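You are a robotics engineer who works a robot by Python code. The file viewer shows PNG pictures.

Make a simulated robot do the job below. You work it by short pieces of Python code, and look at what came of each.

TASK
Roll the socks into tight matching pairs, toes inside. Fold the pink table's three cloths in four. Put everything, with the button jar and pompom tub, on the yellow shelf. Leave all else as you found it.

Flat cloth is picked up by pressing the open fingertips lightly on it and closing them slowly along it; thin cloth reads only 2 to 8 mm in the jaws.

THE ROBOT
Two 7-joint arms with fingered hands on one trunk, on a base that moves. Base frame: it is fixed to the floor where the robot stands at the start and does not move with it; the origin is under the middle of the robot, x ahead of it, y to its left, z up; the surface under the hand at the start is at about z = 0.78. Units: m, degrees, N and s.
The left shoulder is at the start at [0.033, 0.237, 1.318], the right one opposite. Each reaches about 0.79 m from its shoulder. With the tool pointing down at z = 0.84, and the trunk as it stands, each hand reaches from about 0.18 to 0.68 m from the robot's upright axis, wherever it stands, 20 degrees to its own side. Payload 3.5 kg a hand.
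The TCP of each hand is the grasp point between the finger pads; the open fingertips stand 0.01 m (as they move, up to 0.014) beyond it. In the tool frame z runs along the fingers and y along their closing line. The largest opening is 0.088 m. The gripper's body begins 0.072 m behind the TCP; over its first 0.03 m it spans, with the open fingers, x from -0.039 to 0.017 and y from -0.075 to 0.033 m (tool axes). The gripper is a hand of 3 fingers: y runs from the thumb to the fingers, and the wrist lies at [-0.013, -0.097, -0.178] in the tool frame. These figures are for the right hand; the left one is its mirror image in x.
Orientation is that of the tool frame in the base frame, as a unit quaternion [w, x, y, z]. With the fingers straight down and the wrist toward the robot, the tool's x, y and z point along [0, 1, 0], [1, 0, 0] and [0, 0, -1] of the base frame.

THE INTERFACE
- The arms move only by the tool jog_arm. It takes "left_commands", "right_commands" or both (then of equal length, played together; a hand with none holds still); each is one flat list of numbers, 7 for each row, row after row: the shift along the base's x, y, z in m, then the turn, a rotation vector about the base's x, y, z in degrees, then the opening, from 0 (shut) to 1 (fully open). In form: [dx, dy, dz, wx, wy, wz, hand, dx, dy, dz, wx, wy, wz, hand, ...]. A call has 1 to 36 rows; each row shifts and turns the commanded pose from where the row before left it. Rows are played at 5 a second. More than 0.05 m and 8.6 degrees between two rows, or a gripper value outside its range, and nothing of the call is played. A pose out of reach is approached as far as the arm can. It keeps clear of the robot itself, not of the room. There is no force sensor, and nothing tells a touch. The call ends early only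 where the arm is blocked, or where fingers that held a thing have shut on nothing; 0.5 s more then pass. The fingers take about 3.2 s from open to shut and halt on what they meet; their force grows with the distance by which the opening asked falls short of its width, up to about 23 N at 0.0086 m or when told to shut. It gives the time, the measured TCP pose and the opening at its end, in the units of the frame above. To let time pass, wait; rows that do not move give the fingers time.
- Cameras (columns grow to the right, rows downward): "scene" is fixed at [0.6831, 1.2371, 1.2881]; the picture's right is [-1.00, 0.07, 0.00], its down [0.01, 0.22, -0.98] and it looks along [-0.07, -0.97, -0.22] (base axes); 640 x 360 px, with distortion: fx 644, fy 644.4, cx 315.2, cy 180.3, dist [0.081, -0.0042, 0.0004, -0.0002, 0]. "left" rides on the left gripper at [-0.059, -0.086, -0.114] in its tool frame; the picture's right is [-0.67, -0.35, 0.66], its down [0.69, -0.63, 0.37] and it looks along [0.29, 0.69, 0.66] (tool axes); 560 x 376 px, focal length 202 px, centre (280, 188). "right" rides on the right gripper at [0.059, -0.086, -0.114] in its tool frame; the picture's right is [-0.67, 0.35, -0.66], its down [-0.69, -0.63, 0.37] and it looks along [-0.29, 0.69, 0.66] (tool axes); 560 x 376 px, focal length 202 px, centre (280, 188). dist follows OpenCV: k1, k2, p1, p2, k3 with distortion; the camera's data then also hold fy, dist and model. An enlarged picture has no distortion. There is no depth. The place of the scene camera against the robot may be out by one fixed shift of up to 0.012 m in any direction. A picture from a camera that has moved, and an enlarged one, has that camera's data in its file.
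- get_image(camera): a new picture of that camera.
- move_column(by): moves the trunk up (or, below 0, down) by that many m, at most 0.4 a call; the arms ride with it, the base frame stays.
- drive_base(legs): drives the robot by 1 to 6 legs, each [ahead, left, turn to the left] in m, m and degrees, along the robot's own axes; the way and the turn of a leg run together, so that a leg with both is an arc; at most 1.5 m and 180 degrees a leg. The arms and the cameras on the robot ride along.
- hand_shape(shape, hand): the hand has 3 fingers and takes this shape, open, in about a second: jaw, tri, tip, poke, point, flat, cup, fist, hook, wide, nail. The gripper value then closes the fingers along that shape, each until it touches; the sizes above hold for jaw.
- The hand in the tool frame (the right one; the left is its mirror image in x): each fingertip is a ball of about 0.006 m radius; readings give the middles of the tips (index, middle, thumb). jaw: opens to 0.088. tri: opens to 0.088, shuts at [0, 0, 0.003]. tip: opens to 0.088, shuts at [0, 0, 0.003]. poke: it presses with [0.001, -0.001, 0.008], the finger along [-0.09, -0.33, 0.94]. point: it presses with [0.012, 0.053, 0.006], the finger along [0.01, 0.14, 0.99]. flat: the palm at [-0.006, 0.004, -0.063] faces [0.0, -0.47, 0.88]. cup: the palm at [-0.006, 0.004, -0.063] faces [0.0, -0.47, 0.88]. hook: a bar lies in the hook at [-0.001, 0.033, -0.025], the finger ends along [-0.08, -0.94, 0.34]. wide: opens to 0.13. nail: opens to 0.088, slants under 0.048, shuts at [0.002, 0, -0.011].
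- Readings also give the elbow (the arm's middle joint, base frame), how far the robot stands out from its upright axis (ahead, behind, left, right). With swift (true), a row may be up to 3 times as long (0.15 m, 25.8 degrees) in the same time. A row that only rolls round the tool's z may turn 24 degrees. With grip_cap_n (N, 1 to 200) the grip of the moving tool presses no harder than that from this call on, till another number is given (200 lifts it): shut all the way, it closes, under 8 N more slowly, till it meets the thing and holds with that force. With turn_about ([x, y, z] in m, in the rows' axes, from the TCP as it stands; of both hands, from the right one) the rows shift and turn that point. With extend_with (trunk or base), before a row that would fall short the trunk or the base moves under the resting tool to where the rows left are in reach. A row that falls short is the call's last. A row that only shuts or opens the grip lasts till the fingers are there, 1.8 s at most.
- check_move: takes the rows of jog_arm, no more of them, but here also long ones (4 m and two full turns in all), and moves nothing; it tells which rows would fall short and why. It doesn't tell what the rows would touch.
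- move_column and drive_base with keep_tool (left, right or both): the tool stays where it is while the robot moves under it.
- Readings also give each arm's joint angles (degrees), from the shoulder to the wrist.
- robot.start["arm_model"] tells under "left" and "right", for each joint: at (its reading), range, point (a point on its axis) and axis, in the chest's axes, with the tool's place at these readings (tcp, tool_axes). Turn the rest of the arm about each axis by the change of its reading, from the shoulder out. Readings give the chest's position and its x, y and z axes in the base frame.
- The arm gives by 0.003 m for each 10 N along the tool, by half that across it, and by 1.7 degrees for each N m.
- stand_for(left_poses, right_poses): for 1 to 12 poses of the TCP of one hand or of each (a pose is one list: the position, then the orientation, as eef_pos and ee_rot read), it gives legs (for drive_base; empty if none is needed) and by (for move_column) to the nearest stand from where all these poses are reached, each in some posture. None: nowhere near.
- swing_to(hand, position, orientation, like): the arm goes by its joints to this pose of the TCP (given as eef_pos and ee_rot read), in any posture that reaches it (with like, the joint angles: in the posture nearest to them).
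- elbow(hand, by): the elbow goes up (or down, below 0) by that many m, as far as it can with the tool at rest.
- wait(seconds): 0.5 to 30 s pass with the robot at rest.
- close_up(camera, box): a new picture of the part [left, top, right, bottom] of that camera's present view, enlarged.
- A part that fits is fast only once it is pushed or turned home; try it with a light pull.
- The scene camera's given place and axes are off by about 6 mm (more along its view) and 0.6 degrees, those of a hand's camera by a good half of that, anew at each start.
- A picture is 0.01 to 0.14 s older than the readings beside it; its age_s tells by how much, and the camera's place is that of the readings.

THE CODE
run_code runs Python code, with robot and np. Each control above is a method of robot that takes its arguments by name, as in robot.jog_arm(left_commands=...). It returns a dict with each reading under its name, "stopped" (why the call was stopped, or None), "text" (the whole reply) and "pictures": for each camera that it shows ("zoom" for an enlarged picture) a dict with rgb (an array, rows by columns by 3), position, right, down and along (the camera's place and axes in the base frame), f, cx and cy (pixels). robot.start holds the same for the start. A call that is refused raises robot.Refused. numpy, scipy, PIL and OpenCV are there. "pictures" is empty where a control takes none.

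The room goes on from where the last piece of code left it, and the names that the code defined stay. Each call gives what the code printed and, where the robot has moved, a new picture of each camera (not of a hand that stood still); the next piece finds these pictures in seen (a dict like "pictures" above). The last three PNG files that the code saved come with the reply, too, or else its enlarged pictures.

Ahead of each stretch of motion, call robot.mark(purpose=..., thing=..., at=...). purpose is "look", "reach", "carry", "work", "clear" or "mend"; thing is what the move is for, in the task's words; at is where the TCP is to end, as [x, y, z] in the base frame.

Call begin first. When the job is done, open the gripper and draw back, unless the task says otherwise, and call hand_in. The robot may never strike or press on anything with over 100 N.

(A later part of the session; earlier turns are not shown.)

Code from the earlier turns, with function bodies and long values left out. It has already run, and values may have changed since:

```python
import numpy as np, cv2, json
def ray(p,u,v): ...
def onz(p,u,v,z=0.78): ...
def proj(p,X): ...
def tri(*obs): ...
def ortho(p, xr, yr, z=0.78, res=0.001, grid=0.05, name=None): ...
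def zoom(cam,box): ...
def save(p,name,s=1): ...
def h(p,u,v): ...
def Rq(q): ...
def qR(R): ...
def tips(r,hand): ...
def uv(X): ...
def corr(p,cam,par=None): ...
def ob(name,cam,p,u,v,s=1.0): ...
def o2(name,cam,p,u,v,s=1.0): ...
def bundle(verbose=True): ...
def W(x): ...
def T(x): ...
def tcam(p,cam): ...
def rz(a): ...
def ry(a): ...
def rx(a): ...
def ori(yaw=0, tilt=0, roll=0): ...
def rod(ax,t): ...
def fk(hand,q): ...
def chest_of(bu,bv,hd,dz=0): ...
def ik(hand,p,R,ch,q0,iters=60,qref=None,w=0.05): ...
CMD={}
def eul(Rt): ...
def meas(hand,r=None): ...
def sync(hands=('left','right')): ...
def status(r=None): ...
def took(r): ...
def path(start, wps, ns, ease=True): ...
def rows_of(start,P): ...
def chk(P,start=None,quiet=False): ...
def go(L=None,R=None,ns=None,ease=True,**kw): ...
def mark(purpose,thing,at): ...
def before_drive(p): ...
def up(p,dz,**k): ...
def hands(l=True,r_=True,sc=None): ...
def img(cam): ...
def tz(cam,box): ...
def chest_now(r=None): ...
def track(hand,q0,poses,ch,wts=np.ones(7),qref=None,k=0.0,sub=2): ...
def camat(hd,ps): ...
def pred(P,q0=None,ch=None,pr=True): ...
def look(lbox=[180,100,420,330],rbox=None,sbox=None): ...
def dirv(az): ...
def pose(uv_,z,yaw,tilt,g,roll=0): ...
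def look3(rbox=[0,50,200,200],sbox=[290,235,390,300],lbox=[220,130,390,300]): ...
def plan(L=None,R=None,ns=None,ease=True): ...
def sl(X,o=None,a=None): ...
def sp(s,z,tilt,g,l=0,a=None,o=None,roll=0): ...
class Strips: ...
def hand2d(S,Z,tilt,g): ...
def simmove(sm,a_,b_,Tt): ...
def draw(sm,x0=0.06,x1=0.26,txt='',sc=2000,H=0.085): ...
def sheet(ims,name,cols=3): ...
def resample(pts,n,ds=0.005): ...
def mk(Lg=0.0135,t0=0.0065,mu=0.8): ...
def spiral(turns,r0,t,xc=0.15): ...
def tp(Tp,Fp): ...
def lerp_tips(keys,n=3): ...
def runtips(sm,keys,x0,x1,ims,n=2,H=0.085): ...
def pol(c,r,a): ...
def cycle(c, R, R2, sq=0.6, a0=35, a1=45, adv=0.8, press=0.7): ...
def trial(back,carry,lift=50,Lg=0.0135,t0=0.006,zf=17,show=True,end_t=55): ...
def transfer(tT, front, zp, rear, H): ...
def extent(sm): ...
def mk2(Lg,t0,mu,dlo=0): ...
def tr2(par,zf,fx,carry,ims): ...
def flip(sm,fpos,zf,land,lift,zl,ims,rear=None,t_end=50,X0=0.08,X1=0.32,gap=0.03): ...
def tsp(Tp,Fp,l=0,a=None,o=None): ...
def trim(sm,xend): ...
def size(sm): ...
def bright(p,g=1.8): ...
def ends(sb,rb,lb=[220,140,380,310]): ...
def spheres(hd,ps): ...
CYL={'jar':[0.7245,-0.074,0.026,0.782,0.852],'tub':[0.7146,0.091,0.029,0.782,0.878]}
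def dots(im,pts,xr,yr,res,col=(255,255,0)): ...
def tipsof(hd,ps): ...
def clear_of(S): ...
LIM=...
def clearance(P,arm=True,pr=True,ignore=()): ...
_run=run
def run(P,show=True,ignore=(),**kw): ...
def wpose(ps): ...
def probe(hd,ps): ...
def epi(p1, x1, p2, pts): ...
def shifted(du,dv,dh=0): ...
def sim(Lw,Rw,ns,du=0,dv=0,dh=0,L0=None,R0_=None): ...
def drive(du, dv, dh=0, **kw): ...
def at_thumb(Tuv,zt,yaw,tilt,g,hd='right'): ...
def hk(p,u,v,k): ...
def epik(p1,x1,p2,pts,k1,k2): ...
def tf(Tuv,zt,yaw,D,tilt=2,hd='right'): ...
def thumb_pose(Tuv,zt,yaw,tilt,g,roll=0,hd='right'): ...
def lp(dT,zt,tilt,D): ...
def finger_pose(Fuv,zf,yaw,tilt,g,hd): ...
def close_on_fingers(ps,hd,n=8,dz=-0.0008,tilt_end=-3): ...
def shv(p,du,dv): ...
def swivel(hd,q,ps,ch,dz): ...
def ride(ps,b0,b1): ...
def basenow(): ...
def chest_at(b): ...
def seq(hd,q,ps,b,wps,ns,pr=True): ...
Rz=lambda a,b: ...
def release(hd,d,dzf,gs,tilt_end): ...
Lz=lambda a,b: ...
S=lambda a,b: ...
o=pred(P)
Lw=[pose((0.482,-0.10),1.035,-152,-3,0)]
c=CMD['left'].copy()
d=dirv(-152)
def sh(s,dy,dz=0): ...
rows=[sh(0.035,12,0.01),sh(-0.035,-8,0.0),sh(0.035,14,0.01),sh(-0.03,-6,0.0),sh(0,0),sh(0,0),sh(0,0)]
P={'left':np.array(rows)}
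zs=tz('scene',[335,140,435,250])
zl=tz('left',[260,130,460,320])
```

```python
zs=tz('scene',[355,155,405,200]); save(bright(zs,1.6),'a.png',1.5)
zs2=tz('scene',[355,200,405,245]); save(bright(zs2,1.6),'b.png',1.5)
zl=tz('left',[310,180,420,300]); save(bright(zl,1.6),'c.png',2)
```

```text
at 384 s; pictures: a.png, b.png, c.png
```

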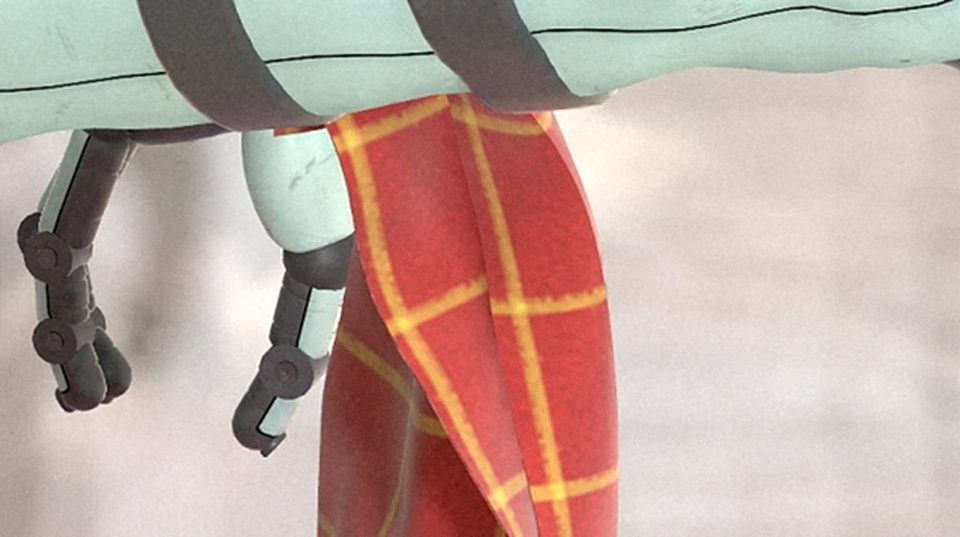

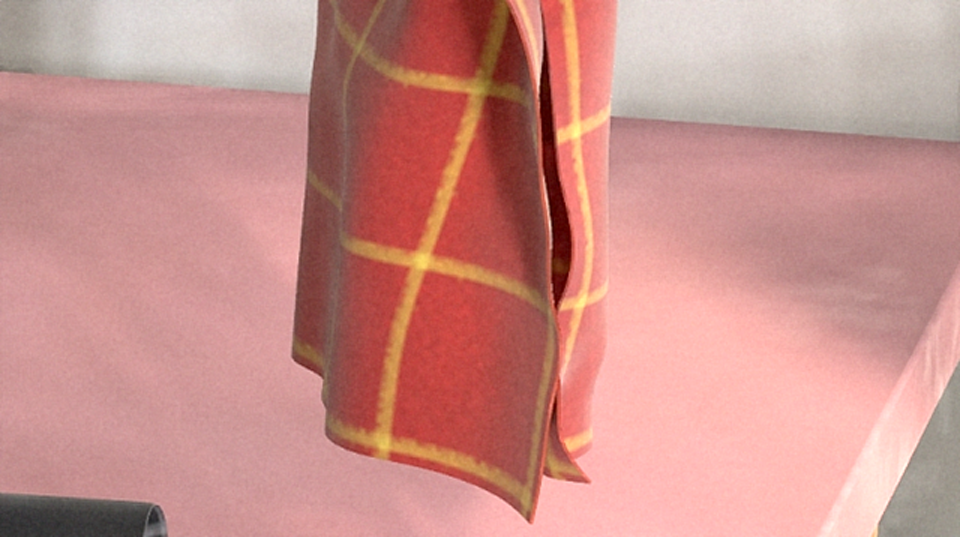

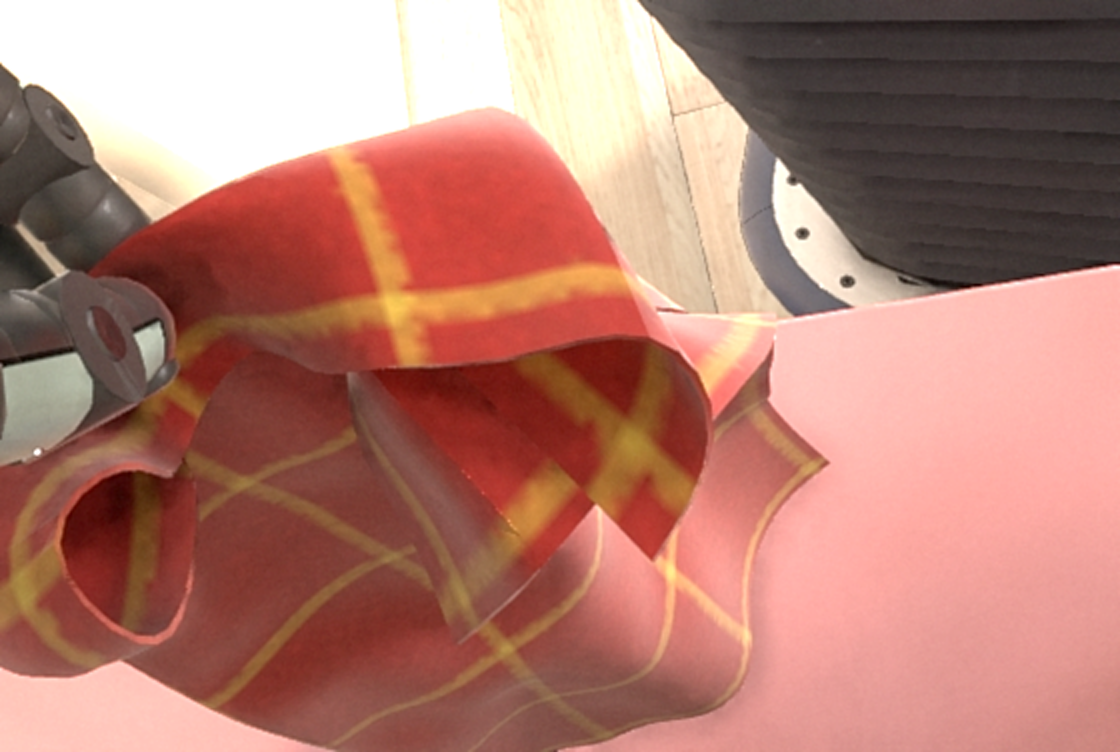

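```python
rows=[sh(0.04,16,0.012),sh(-0.04,-8,0.0),sh(0.04,18,0.012),sh(-0.035,-7,0.0),sh(0,0),sh(0,0),sh(0,0)]
P={'left':np.array(rows)}; print(np.linalg.norm(rows_of(CMD['left'],P['left'])[:,3:6],axis=1).max())
rows=[sh(0.04,16,0.012),sh(-0.04,-8,0.0),sh(0.04,17,0.012),sh(-0.035,-7,0.0),sh(0,0),sh(0,0),sh(0,0)]
P={'left':np.array(rows)}
mark('mend','red cloth',c); _run(P,swift=True)
zs=tz('scene',[335,140,435,250]); save(bright(zs,1.7),'a.png',2)
zl=tz('left',[260,130,460,320]); save(bright(zl,1.4),'b.png',2)
```

```text
25.99999999999999
t 385.6 base [0.1022 0.0437] -20.4 chest [0.1206 0.0325 1.1341] trunk [-0.211, 0.243]
  left [ 0.4827 -0.0998  1.0353] [-152.3   -3.3    0. ] err mm [0.7 0.2 0.3] gap 0.0046 elbow [0.552 0.199 1.087] q [80.0, 33.5, -41.4, 94.7, 151.0, -115.2, -14.1]
  right [ 0.61   -0.4104  0.865 ] [-12.   -7.9  -0.2] err mm [-0.  -0.4 -0. ] gap 0.0324 elbow [ 0.215 -0.394  0.934] q [42.6, 32.3, -12.0, 90.0, 52.4, -83.7, 39.3]
at 387 s; pictures: scene, a.png, b.png
```

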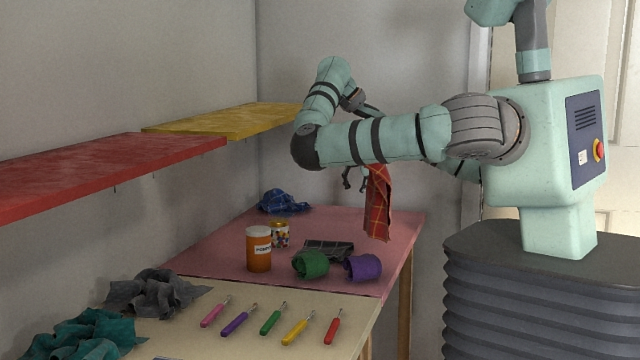

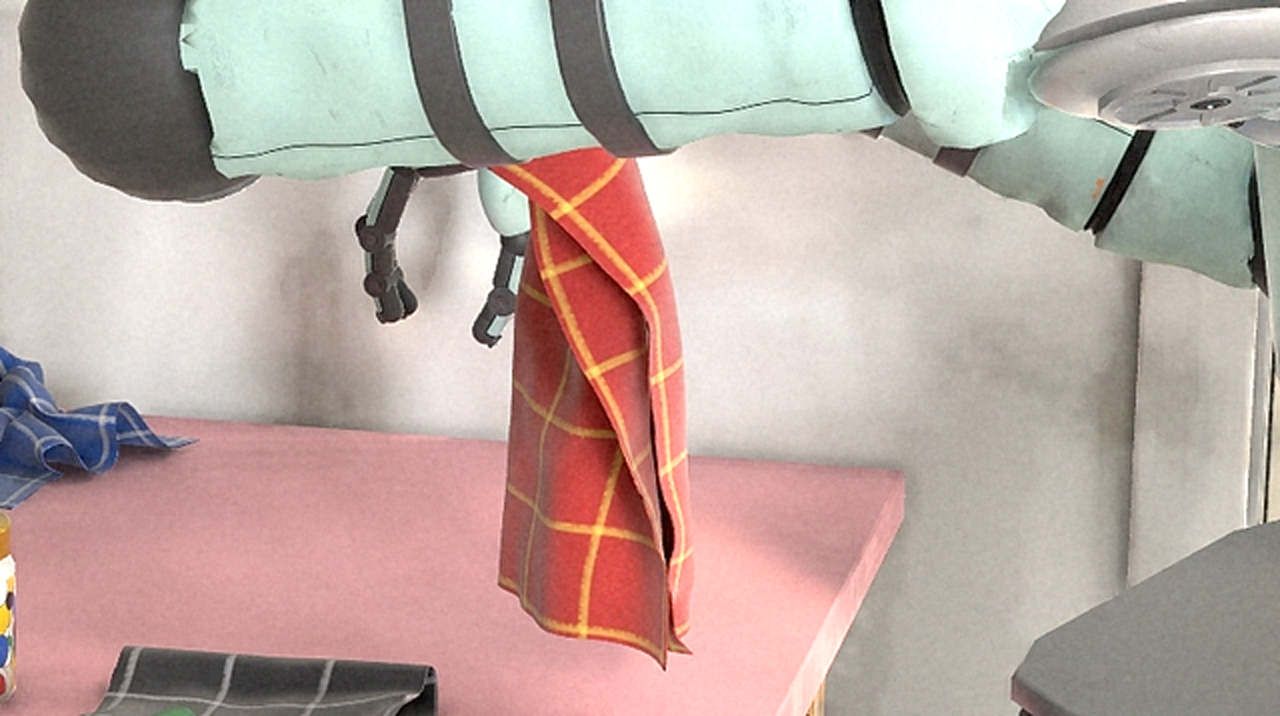

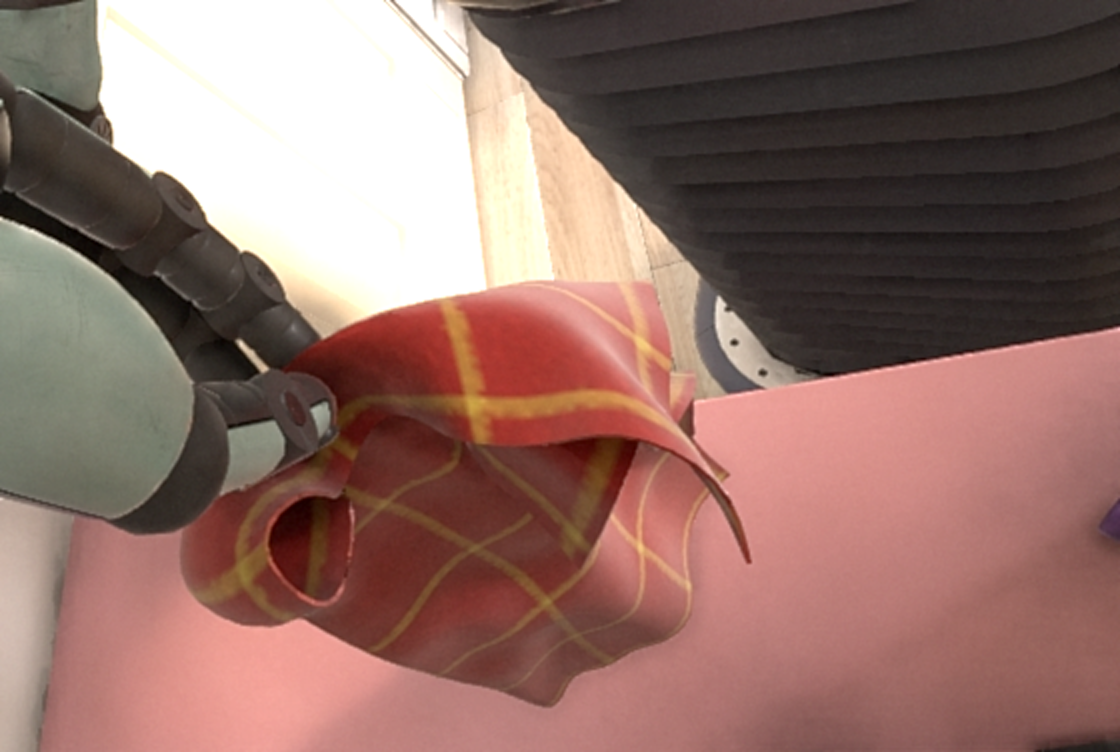

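```python
S=lambda a,b:hk(zs,a,b,2); Lz=lambda a,b:hk(zl,a,b,2)
c=np.array(meas('left')); R_=rz(-90-c[3])
for n,a,b in [('open',(665,668),(730,476)),('fold',(500,585),(552,705)),('l1',(582,635),(690,587)),('l1b',(582,635),(690,620)),('inner up',(530,205),(578,562)),('outer up',(492,166),(750,562))]:
    X,e=tri(S(*a),Lz(*b)); print(n,X.round(3),e,'rel at yaw-90',(R_@(X-c[:3])).round(3))
```

```text
open [ 0.452 -0.082  0.814] [0.0028, 0.0028] rel at yaw-90 [-0.03  -0.018 -0.221]
fold [ 0.527 -0.156  0.819] [0.0001, 0.0001] rel at yaw-90 [ 0.07   0.013 -0.216]
l1 [ 0.488 -0.102  0.818] [0.0031, 0.0031] rel at yaw-90 [ 0.005  0.003 -0.217]
l1b [ 0.493 -0.107  0.815] [0.0077, 0.0077] rel at yaw-90 [ 0.011  0.006 -0.22 ]
inner up [ 0.505 -0.073  0.987] [0.0032, 0.0032] rel at yaw-90 [-0.014  0.032 -0.048]
outer up [ 0.511 -0.041  1.007] [0.0021, 0.0021] rel at yaw-90 [-0.039  0.052 -0.028]
at 387 s; pictures: none, as the robot has not moved
```

```python
Lw=[pose((0.466,-0.02),1.033,-115,-3,0),pose((0.461,0.010),1.018,-103,-3,0),pose((0.461,0.004),0.997,-102,-3,0),pose((0.465,-0.03),0.976,-98,-3,0),pose((0.47,-0.097),0.918,-93,-3,0),pose((0.473,-0.167),0.853,-90,-3,0)]
P=plan(L=Lw,ns=[6,4,2,2,3,4]); clearance(P)
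mark('work','red cloth',Lw[-1]); run(P)
zs=tz('scene',[320,190,440,275]); save(bright(zs,1.8),'a.png',1.5); pl_=img('left'); save(bright(pl_,1.4),'b.png',2)
im=ortho(pl_,(0.38,0.58),(-0.25,0.05),z=0.786,res=0.0004,grid=0.02); save(bright(im,1.5),'c.png')
```

```text
left clear {} elbow end [0.5  0.22 0.95] q [ 55.  25. -52. 108.  73. -81.  30.] ikerr 0.0
t 391.3 base [0.1022 0.0437] -20.4 chest [0.1201 0.0322 1.1335] trunk [-0.211, 0.243]
  left [ 0.4733 -0.1663  0.8524] [-90.3  -2.9  -0.1] err mm [ 0.3  0.7 -0.6] gap 0.0046 elbow [0.496 0.219 0.954] q [55.6, 25.9, -51.6, 108.7, 73.5, -81.1, 30.6]
  right [ 0.6096 -0.4105  0.8652] [-12.   -7.9  -0.2] err mm [-0.4 -0.5  0.2] gap 0.0324 elbow [ 0.216 -0.394  0.934] q [42.6, 32.3, -11.9, 90.1, 52.5, -83.9, 39.4]
at 392 s; pictures: scene, left, a.png, b.png, c.png
```

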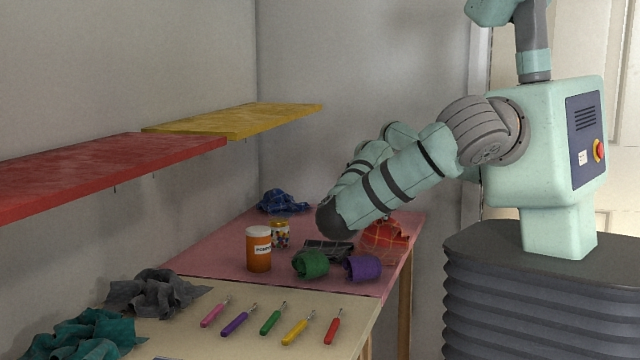

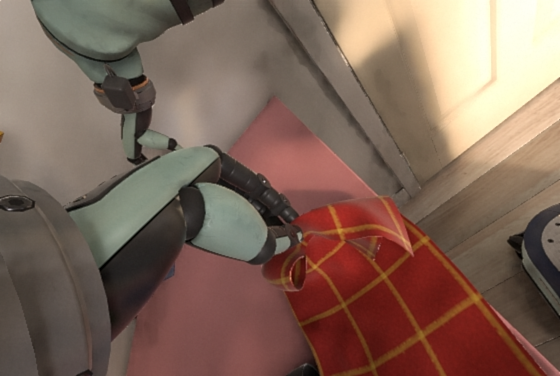

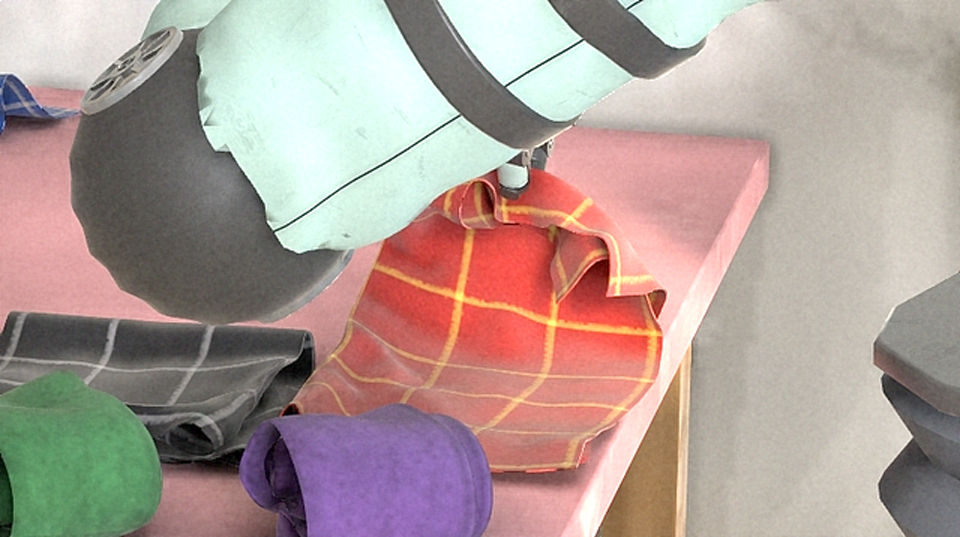

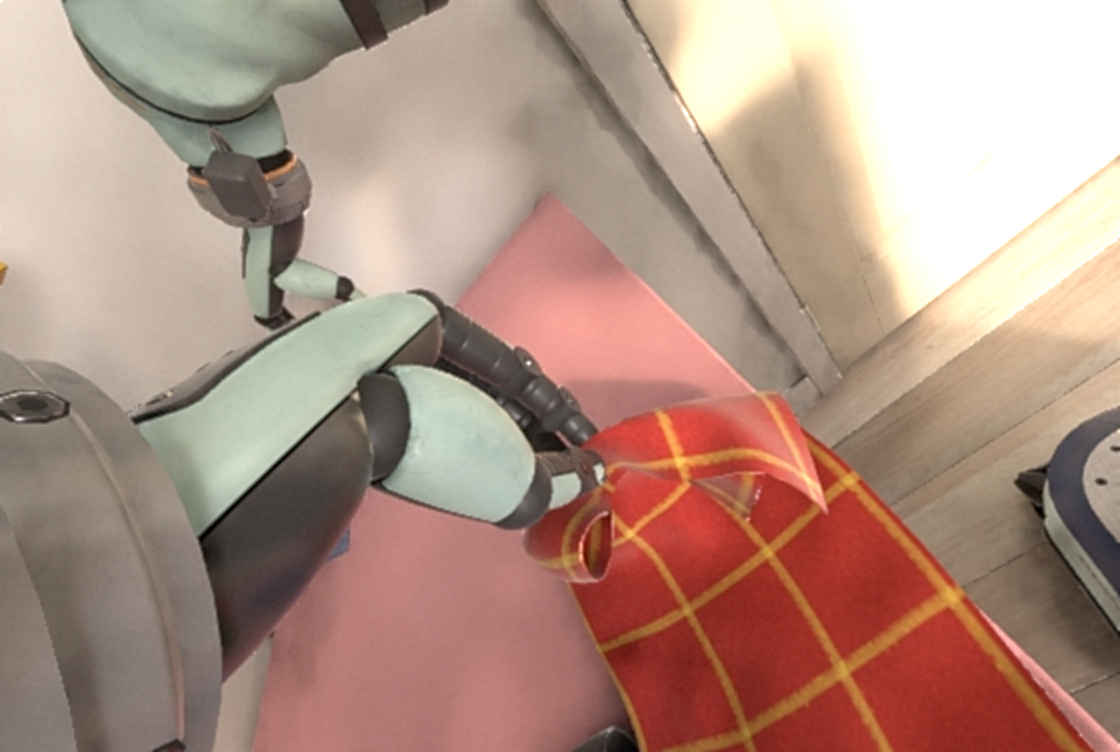

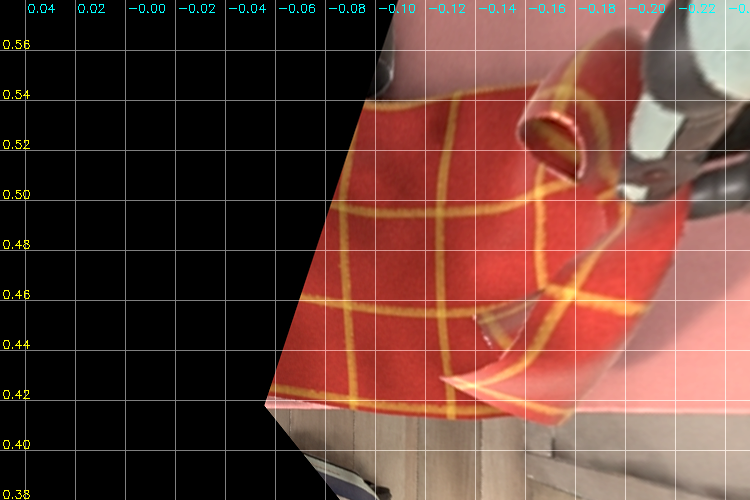

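```python
print(onz(*hk(zs,580,468,1.5),0.784).round(3))
Lw=[pose((0.468,-0.12),0.862,-87,2,0),pose((0.461,-0.078),0.866,-83,9,0),pose((0.456,-0.05),0.864,-80,14,0)]
P=plan(L=Lw,ns=[3,3,3]); clearance(P)
mark('work','red cloth',pose((0.479,-0.04),0.80,0,0,0)); run(P)
zs=tz('scene',[345,205,425,270]); save(bright(zs,1.8),'a.png',1.5)
zl=tz('left',[235,120,455,330]); save(bright(zl,1.5),'b.png',2)
pl_=img('left'); im=ortho(pl_,(0.38,0.58),(-0.2,0.1),z=0.786,res=0.0004,grid=0.02); save(bright(im,1.5),'c.png')
```

```text
[ 0.422 -0.022  0.784]
left clear {} elbow end [0.52 0.28 1.  ] q [  59.   40.  -56.  126.   88. -102.   59.] ikerr 0.0
t 393.8 base [0.1022 0.0437] -20.4 chest [0.1202 0.0325 1.1332] trunk [-0.211, 0.243]
  left [ 0.4563 -0.0496  0.8645] [-79.9  13.8   0. ] err mm [0.3 0.4 0.5] gap 0.0046 elbow [0.523 0.278 1.001] q [59.7, 40.9, -56.0, 126.7, 88.1, -101.5, 59.7]
  right [ 0.6096 -0.4103  0.8652] [-12.   -7.9  -0.2] err mm [-0.4 -0.3  0.2] gap 0.0324 elbow [ 0.216 -0.394  0.933] q [42.7, 32.3, -11.9, 90.1, 52.5, -83.9, 39.4]
at 394 s; pictures: scene, left, a.png, b.png, c.png
```

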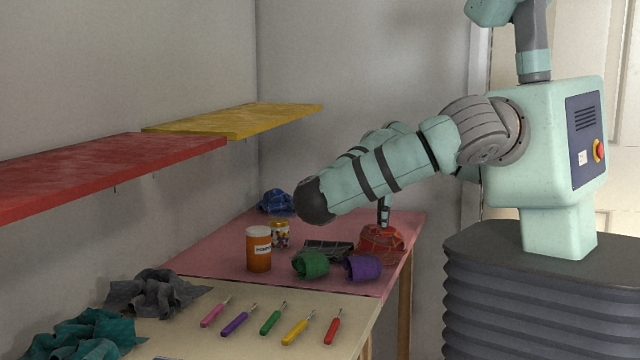

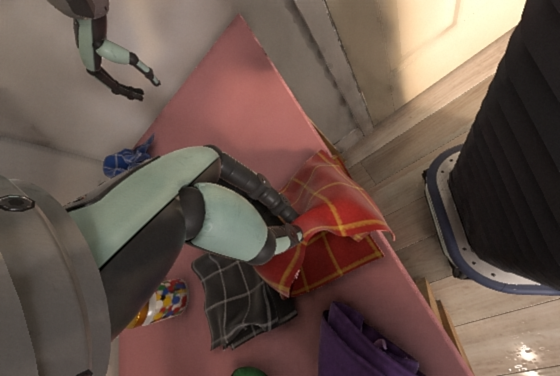

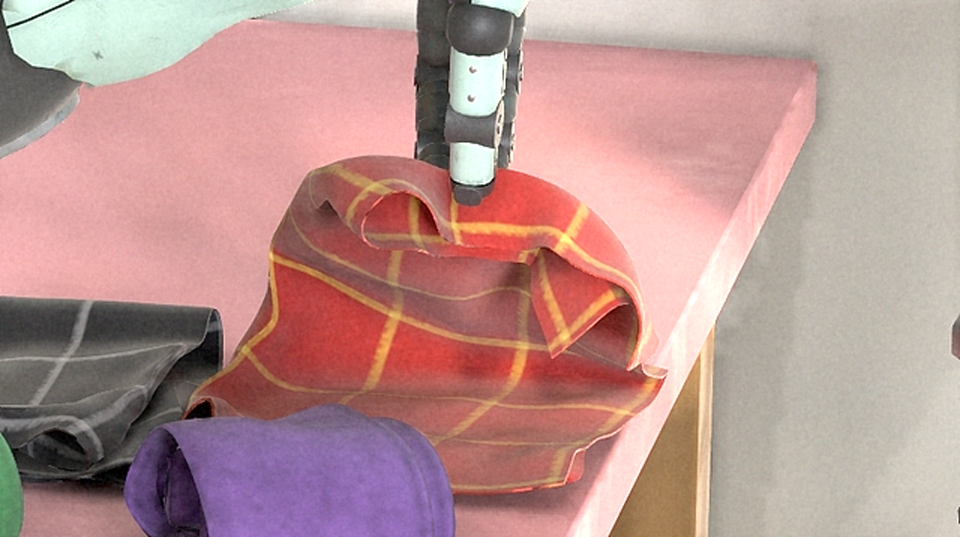

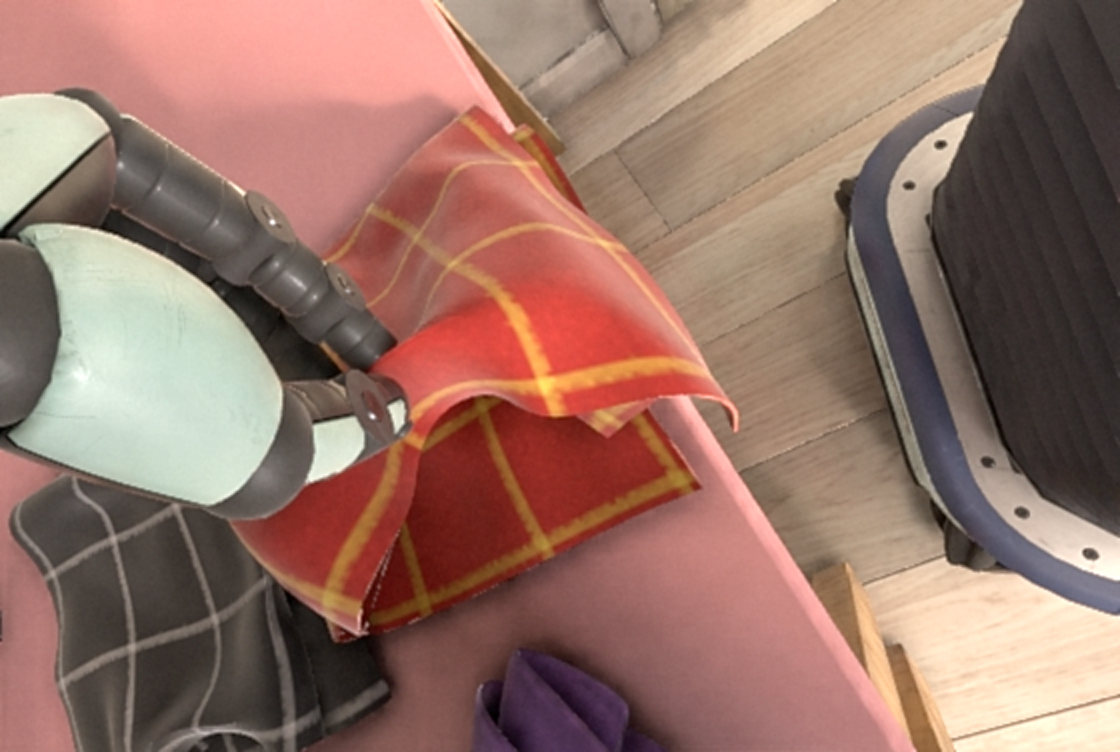

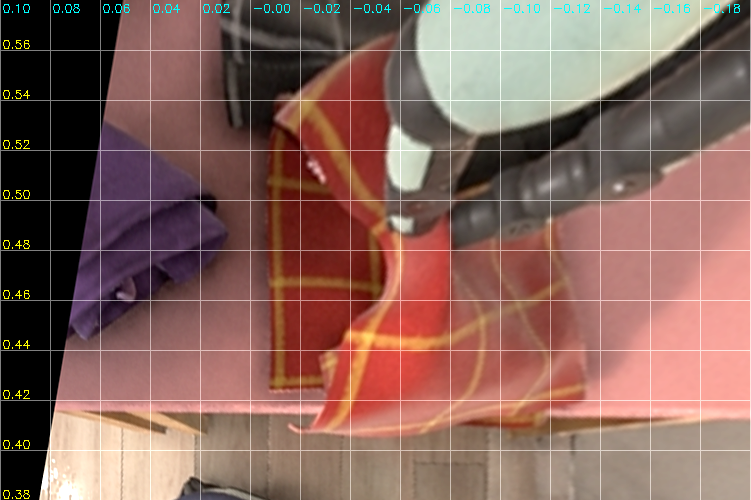

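```python
S=lambda a,b:hk(zs,a,b,1.5); Lz=lambda a,b:hk(zl,a,b,2)
for n,a,b in [('inner',(552,357),(608,437)),('outer',(628,370),(737,430)),('foldside',(364,240),(362,636)),('hem x l1',(565,243),(547,385)),('low open corner',(565,485),(700,490))]:
    print(n,tri(S(*a),Lz(*b)))
print(onz(*Lz(335,643),0.788).round(3),onz(*Lz(473,107),0.80).round(3))
```

```text
inner (array([ 0.4291, -0.0238,  0.8214]), [0.0006, 0.0006])
outer (array([ 0.4062, -0.0141,  0.8227]), [0.0004, 0.0004])
foldside (array([ 0.481 , -0.0085,  0.8567]), [0.0022, 0.0022])
hem x l1 (array([ 0.4278, -0.034 ,  0.8516]), [0.0005, 0.0005])
low open corner (array([ 0.4225, -0.007 ,  0.7904]), [0.0012, 0.0012])
[ 0.54  -0.01   0.788] [ 0.419 -0.125  0.8  ]
at 394 s; pictures: none, as the robot has not moved
```

```python
Lw=[pose((0.458,-0.041),0.836,-80,14,0),pose((0.474,-0.049),0.816,-85,8,0),pose((0.484,-0.053),0.804,-89,2,0),pose((0.486,-0.054),0.798,-90,-2,0)]
P=plan(L=Lw,ns=[3,3,2,2]); clearance(P)
mark('work','red cloth',Lw[-1]); run(P)
zs=tz('scene',[345,215,425,275]); save(bright(zs,1.8),'a.png',1.5)
zl=tz('left',[215,100,455,340]); save(bright(zl,1.5),'b.png',2)
pl_=img('left'); im=ortho(pl_,(0.38,0.58),(-0.2,0.1),z=0.789,res=0.0004,grid=0.02); save(bright(im,1.5),'c.png')
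```

```text
left clear {'purple': (0.038, 9), 'black': (0.025, 9)} elbow end [0.47 0.33 0.94] q [ 40.  42. -49. 119.  73. -72.  18.] ikerr 0.0
t 396.9 base [0.1022 0.0437] -20.4 chest [0.1203 0.0329 1.1329] trunk [-0.211, 0.243]
  left [ 0.486  -0.0535  0.7978] [-90.   -2.1   0. ] err mm [-0.   0.5 -0.2] gap 0.0046 elbow [0.464 0.334 0.938] q [39.7, 42.3, -48.1, 119.4, 72.9, -72.6, 18.2]
  right [ 0.6097 -0.41    0.8653] [-12.   -7.9  -0.2] err mm [-0.3 -0.   0.3] gap 0.0324 elbow [ 0.216 -0.394  0.933] q [42.7, 32.3, -11.9, 90.1, 52.6, -84.0, 39.4]
at 397 s; pictures: scene, left, a.png, b.png, c.png
```

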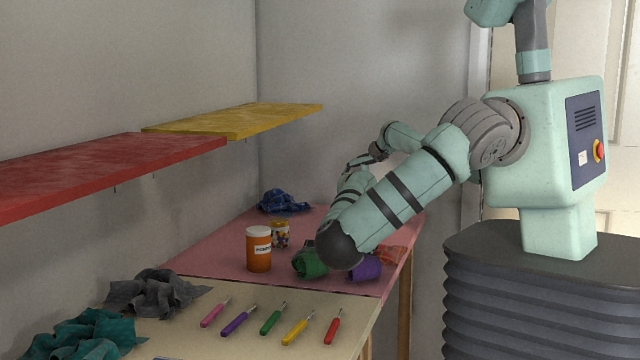

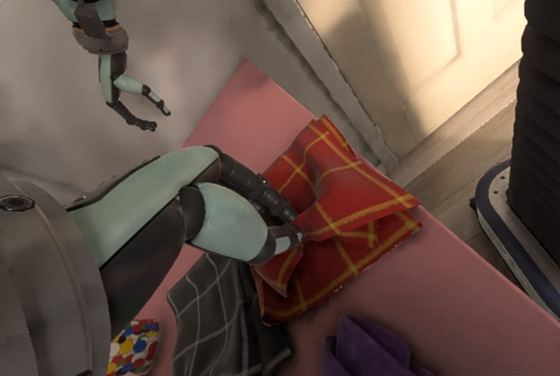

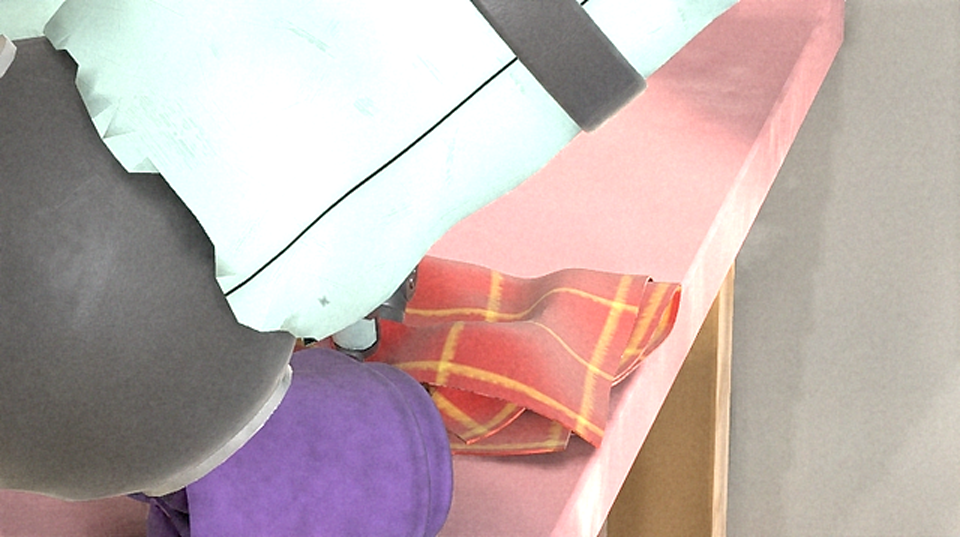

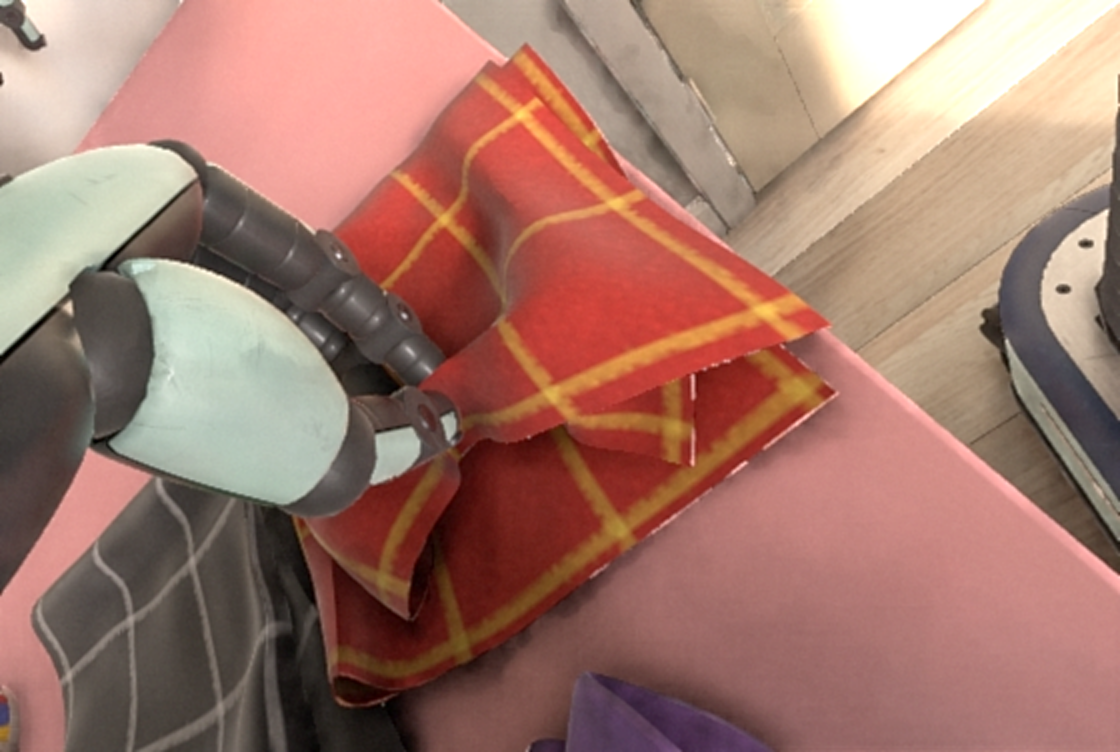

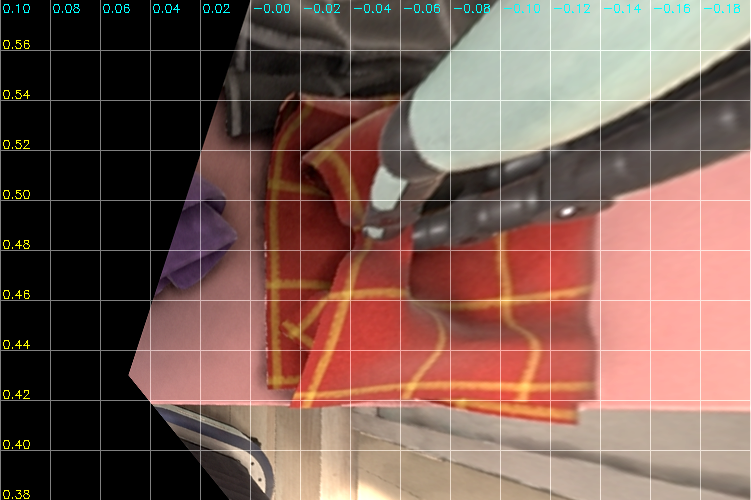

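```python
c=CMD['left'].copy(); c1=c.copy(); c1[6]=0.05
f=tipsof('left',c1)[:2].mean(0); out=[]
for i,g in enumerate([0.03,0.08,0.14,0.20,0.26,0.32,0.38,0.43,0.43]):
    q=finger_pose(f[:2]+np.array([0,0.0002])*i,f[2],-90,-3-0.4*i,g,'left'); q[2]=0.7945+0.0001*i; out.append(q)
P={'left':np.array(out)}; clearance(P)
mark('clear','red cloth',out[-1]); run(P)
zl=tz('left',[215,100,455,340]); save(bright(zl,1.5),'b.png',2)
pl_=img('left'); im=ortho(pl_,(0.38,0.58),(-0.2,0.1),z=0.789,res=0.0004,grid=0.02); save(bright(im,1.5),'c.png')
```

```text
left clear {'purple': (0.012, 8), 'black': (0.025, 0), 'table(body)': (0.041, 8)} elbow end [0.45 0.36 0.94] q [ 34.  46. -45. 121.  72. -66.  11.] ikerr 0.0
t 398.9 base [0.1022 0.0437] -20.4 chest [0.1202 0.0331 1.1329] trunk [-0.211, 0.243]
  left [ 0.4865 -0.0359  0.7954] [-90.   -6.2   0.1] err mm [ 0.5 -0.3  0.1] gap 0.0359 elbow [0.448 0.363 0.937] q [34.5, 45.9, -45.4, 121.6, 72.2, -65.8, 11.8]
  right [ 0.6097 -0.4099  0.8654] [-12.   -7.9  -0.2] err mm [-0.3  0.1  0.4] gap 0.0324 elbow [ 0.216 -0.394  0.933] q [42.7, 32.3, -11.9, 90.0, 52.6, -83.9, 39.4]
at 399 s; pictures: scene, left, b.png, c.png
```

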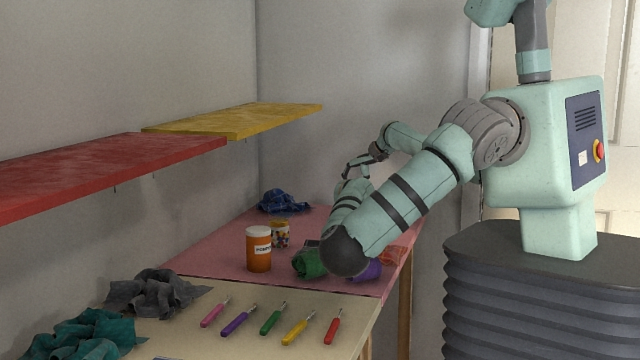

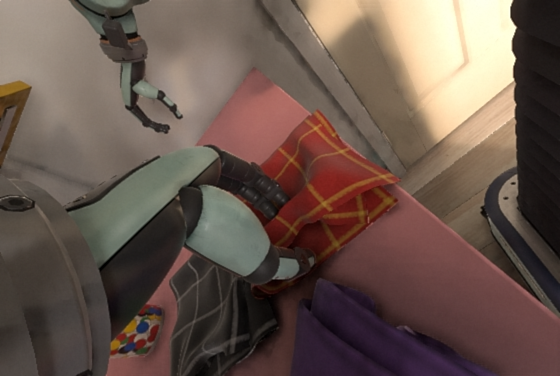

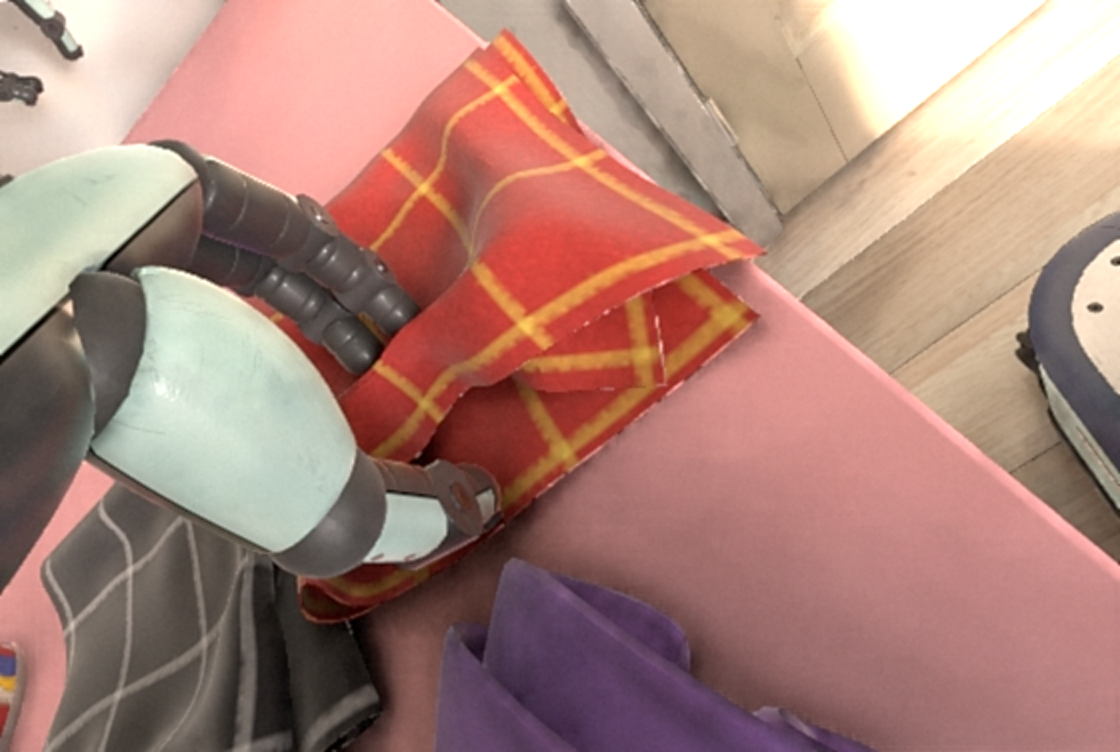

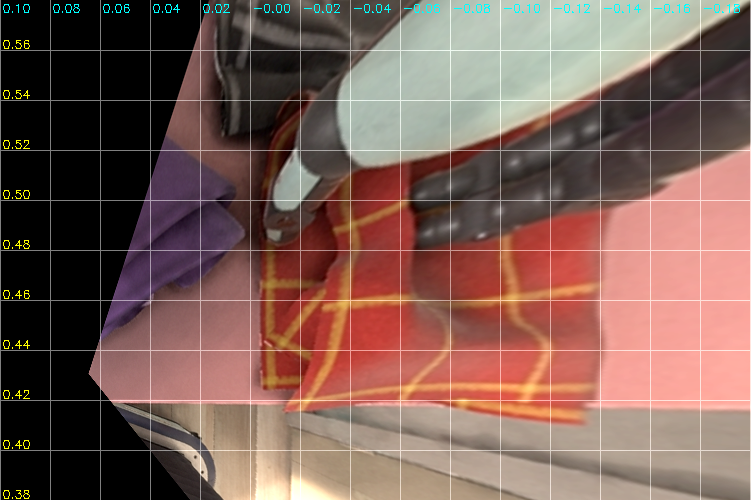

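```python
CYL['red']=[0.478,-0.07,0.075,0.782,0.802]; LIM['red']=0.004
bC=np.array([0.125,0.03,-13.0]); b0=basenow()
preR=ride(pose((0.77,-0.33),0.845,-5,-25,0.365),bC,b0); preL=ride(pose((0.55,0.0),0.885,-62,-3,0.365),bC,b0)
print(preR.round(3),preL.round(3))
c=CMD['left'].copy()
Lw=[up(c,0.03,v=c[1]-0.003),preL]; Rw=[CMD['right']+(preR-CMD['right'])*0.3,preR]
P=plan(L=Lw,R=Rw,ns=[2,5]); clearance(P); print(chk(P,quiet=True))
for f in np.linspace(0,1,4):
    b=b0+(bC-b0)*f
    for hd,p in (('left',preL),('right',preR)):
        pp=ride(p,b0,b); cc=clear_of(spheres(hd,pp)); print(round(f,1),hd,pp[:2].round(3),{k:round(v,3) for k,v in cc.items() if v<0.045},end=' | ')
    print()
```

```text
[  0.695  -0.396   0.845 -12.4   -25.      0.      0.365] [  0.52   -0.041   0.885 -69.4    -3.      0.      0.365]
left clear {'purple': (0.018, 0), 'black': (0.027, 0), 'red': (-0.004, 0)} elbow end [0.49 0.34 0.98] q [ 47.  47. -42. 129.  73. -86.  51.] ikerr 0.0
right clear {} elbow end [ 0.25 -0.36  0.93] q [ 46.  24. -16.  73.  29. -49.  31.] ikerr 0.0
every row is in reach
0.0 left [ 0.52  -0.041] {} | 0.0 right [ 0.695 -0.396] {} | 
0.3 left [ 0.531 -0.027] {} | 0.3 right [ 0.721 -0.375] {} | 
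0.7 left [ 0.541 -0.014] {} | 0.7 right [ 0.746 -0.353] {} | 
1.0 left [ 0.55 -0.  ] {} | 1.0 right [ 0.77 -0.33] {} |
at 399 s; pictures: scene
```

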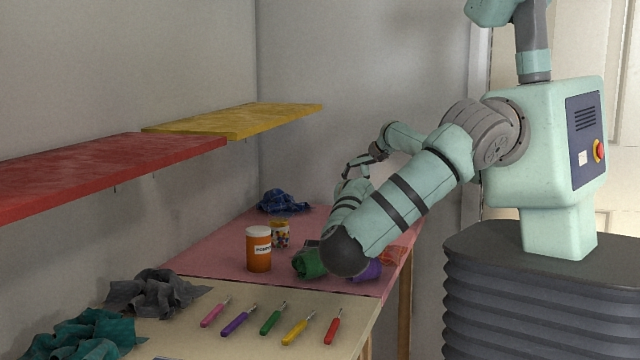

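```python
mark('reach','blue cloth',pose((0.80,-0.345),0.79,0,0,0)); run(P,ignore=('red',))
plr=img('left'); im=ortho(plr,(0.38,0.70),(-0.2,0.1),z=0.789,res=0.0005,grid=0.02); save(bright(im,1.5),'c.png')
drive(*(bC-basenow())); status()
pr_=img('right'); save(bright(pr_,1.9),'a.png',2)
im=ortho(pr_,(0.70,0.96),(-0.52,-0.28),z=0.784,res=0.0003,grid=0.02); save(bright(im,2.0),'b.png')
```

```text
t 401.3 base [0.1022 0.0437] -20.4 chest [0.1202 0.0331 1.1342] trunk [-0.211, 0.243]
  left [ 0.52   -0.0404  0.8848] [-69.6  -3.1  -0.2] err mm [ 0.2  0.4 -0.2] gap 0.0324 elbow [0.491 0.341 0.979] q [46.3, 47.6, -41.9, 129.0, 73.1, -85.9, 50.5]
  right [ 0.6949 -0.3969  0.8452] [-12.6 -24.8  -0.1] err mm [-0.6 -0.5  0.2] gap 0.0321 elbow [ 0.246 -0.36   0.928] q [46.1, 24.5, -16.0, 74.0, 29.0, -50.1, 31.9]
t 402.8 base [0.1237 0.0245] -13.6 chest [0.1447 0.0218 1.1341] trunk [-0.212, 0.243]
  left [ 0.5505 -0.0006  0.8843] [-62.4  -3.   -0.2] err mm [0. 0. 0.] gap 0.0324 elbow [0.473 0.374 0.979] q [46.3, 47.6, -41.9, 128.9, 73.1, -85.9, 50.5]
  right [ 0.7692 -0.3318  0.8444] [ -5.2 -24.8  -0.1] err mm [0. 0. 0.] gap 0.0321 elbow [ 0.319 -0.351  0.928] q [46.1, 24.5, -16.0, 74.0, 29.0, -50.1, 31.9]
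at 403 s; pictures: scene, right, left, c.png, a.png, b.png
```

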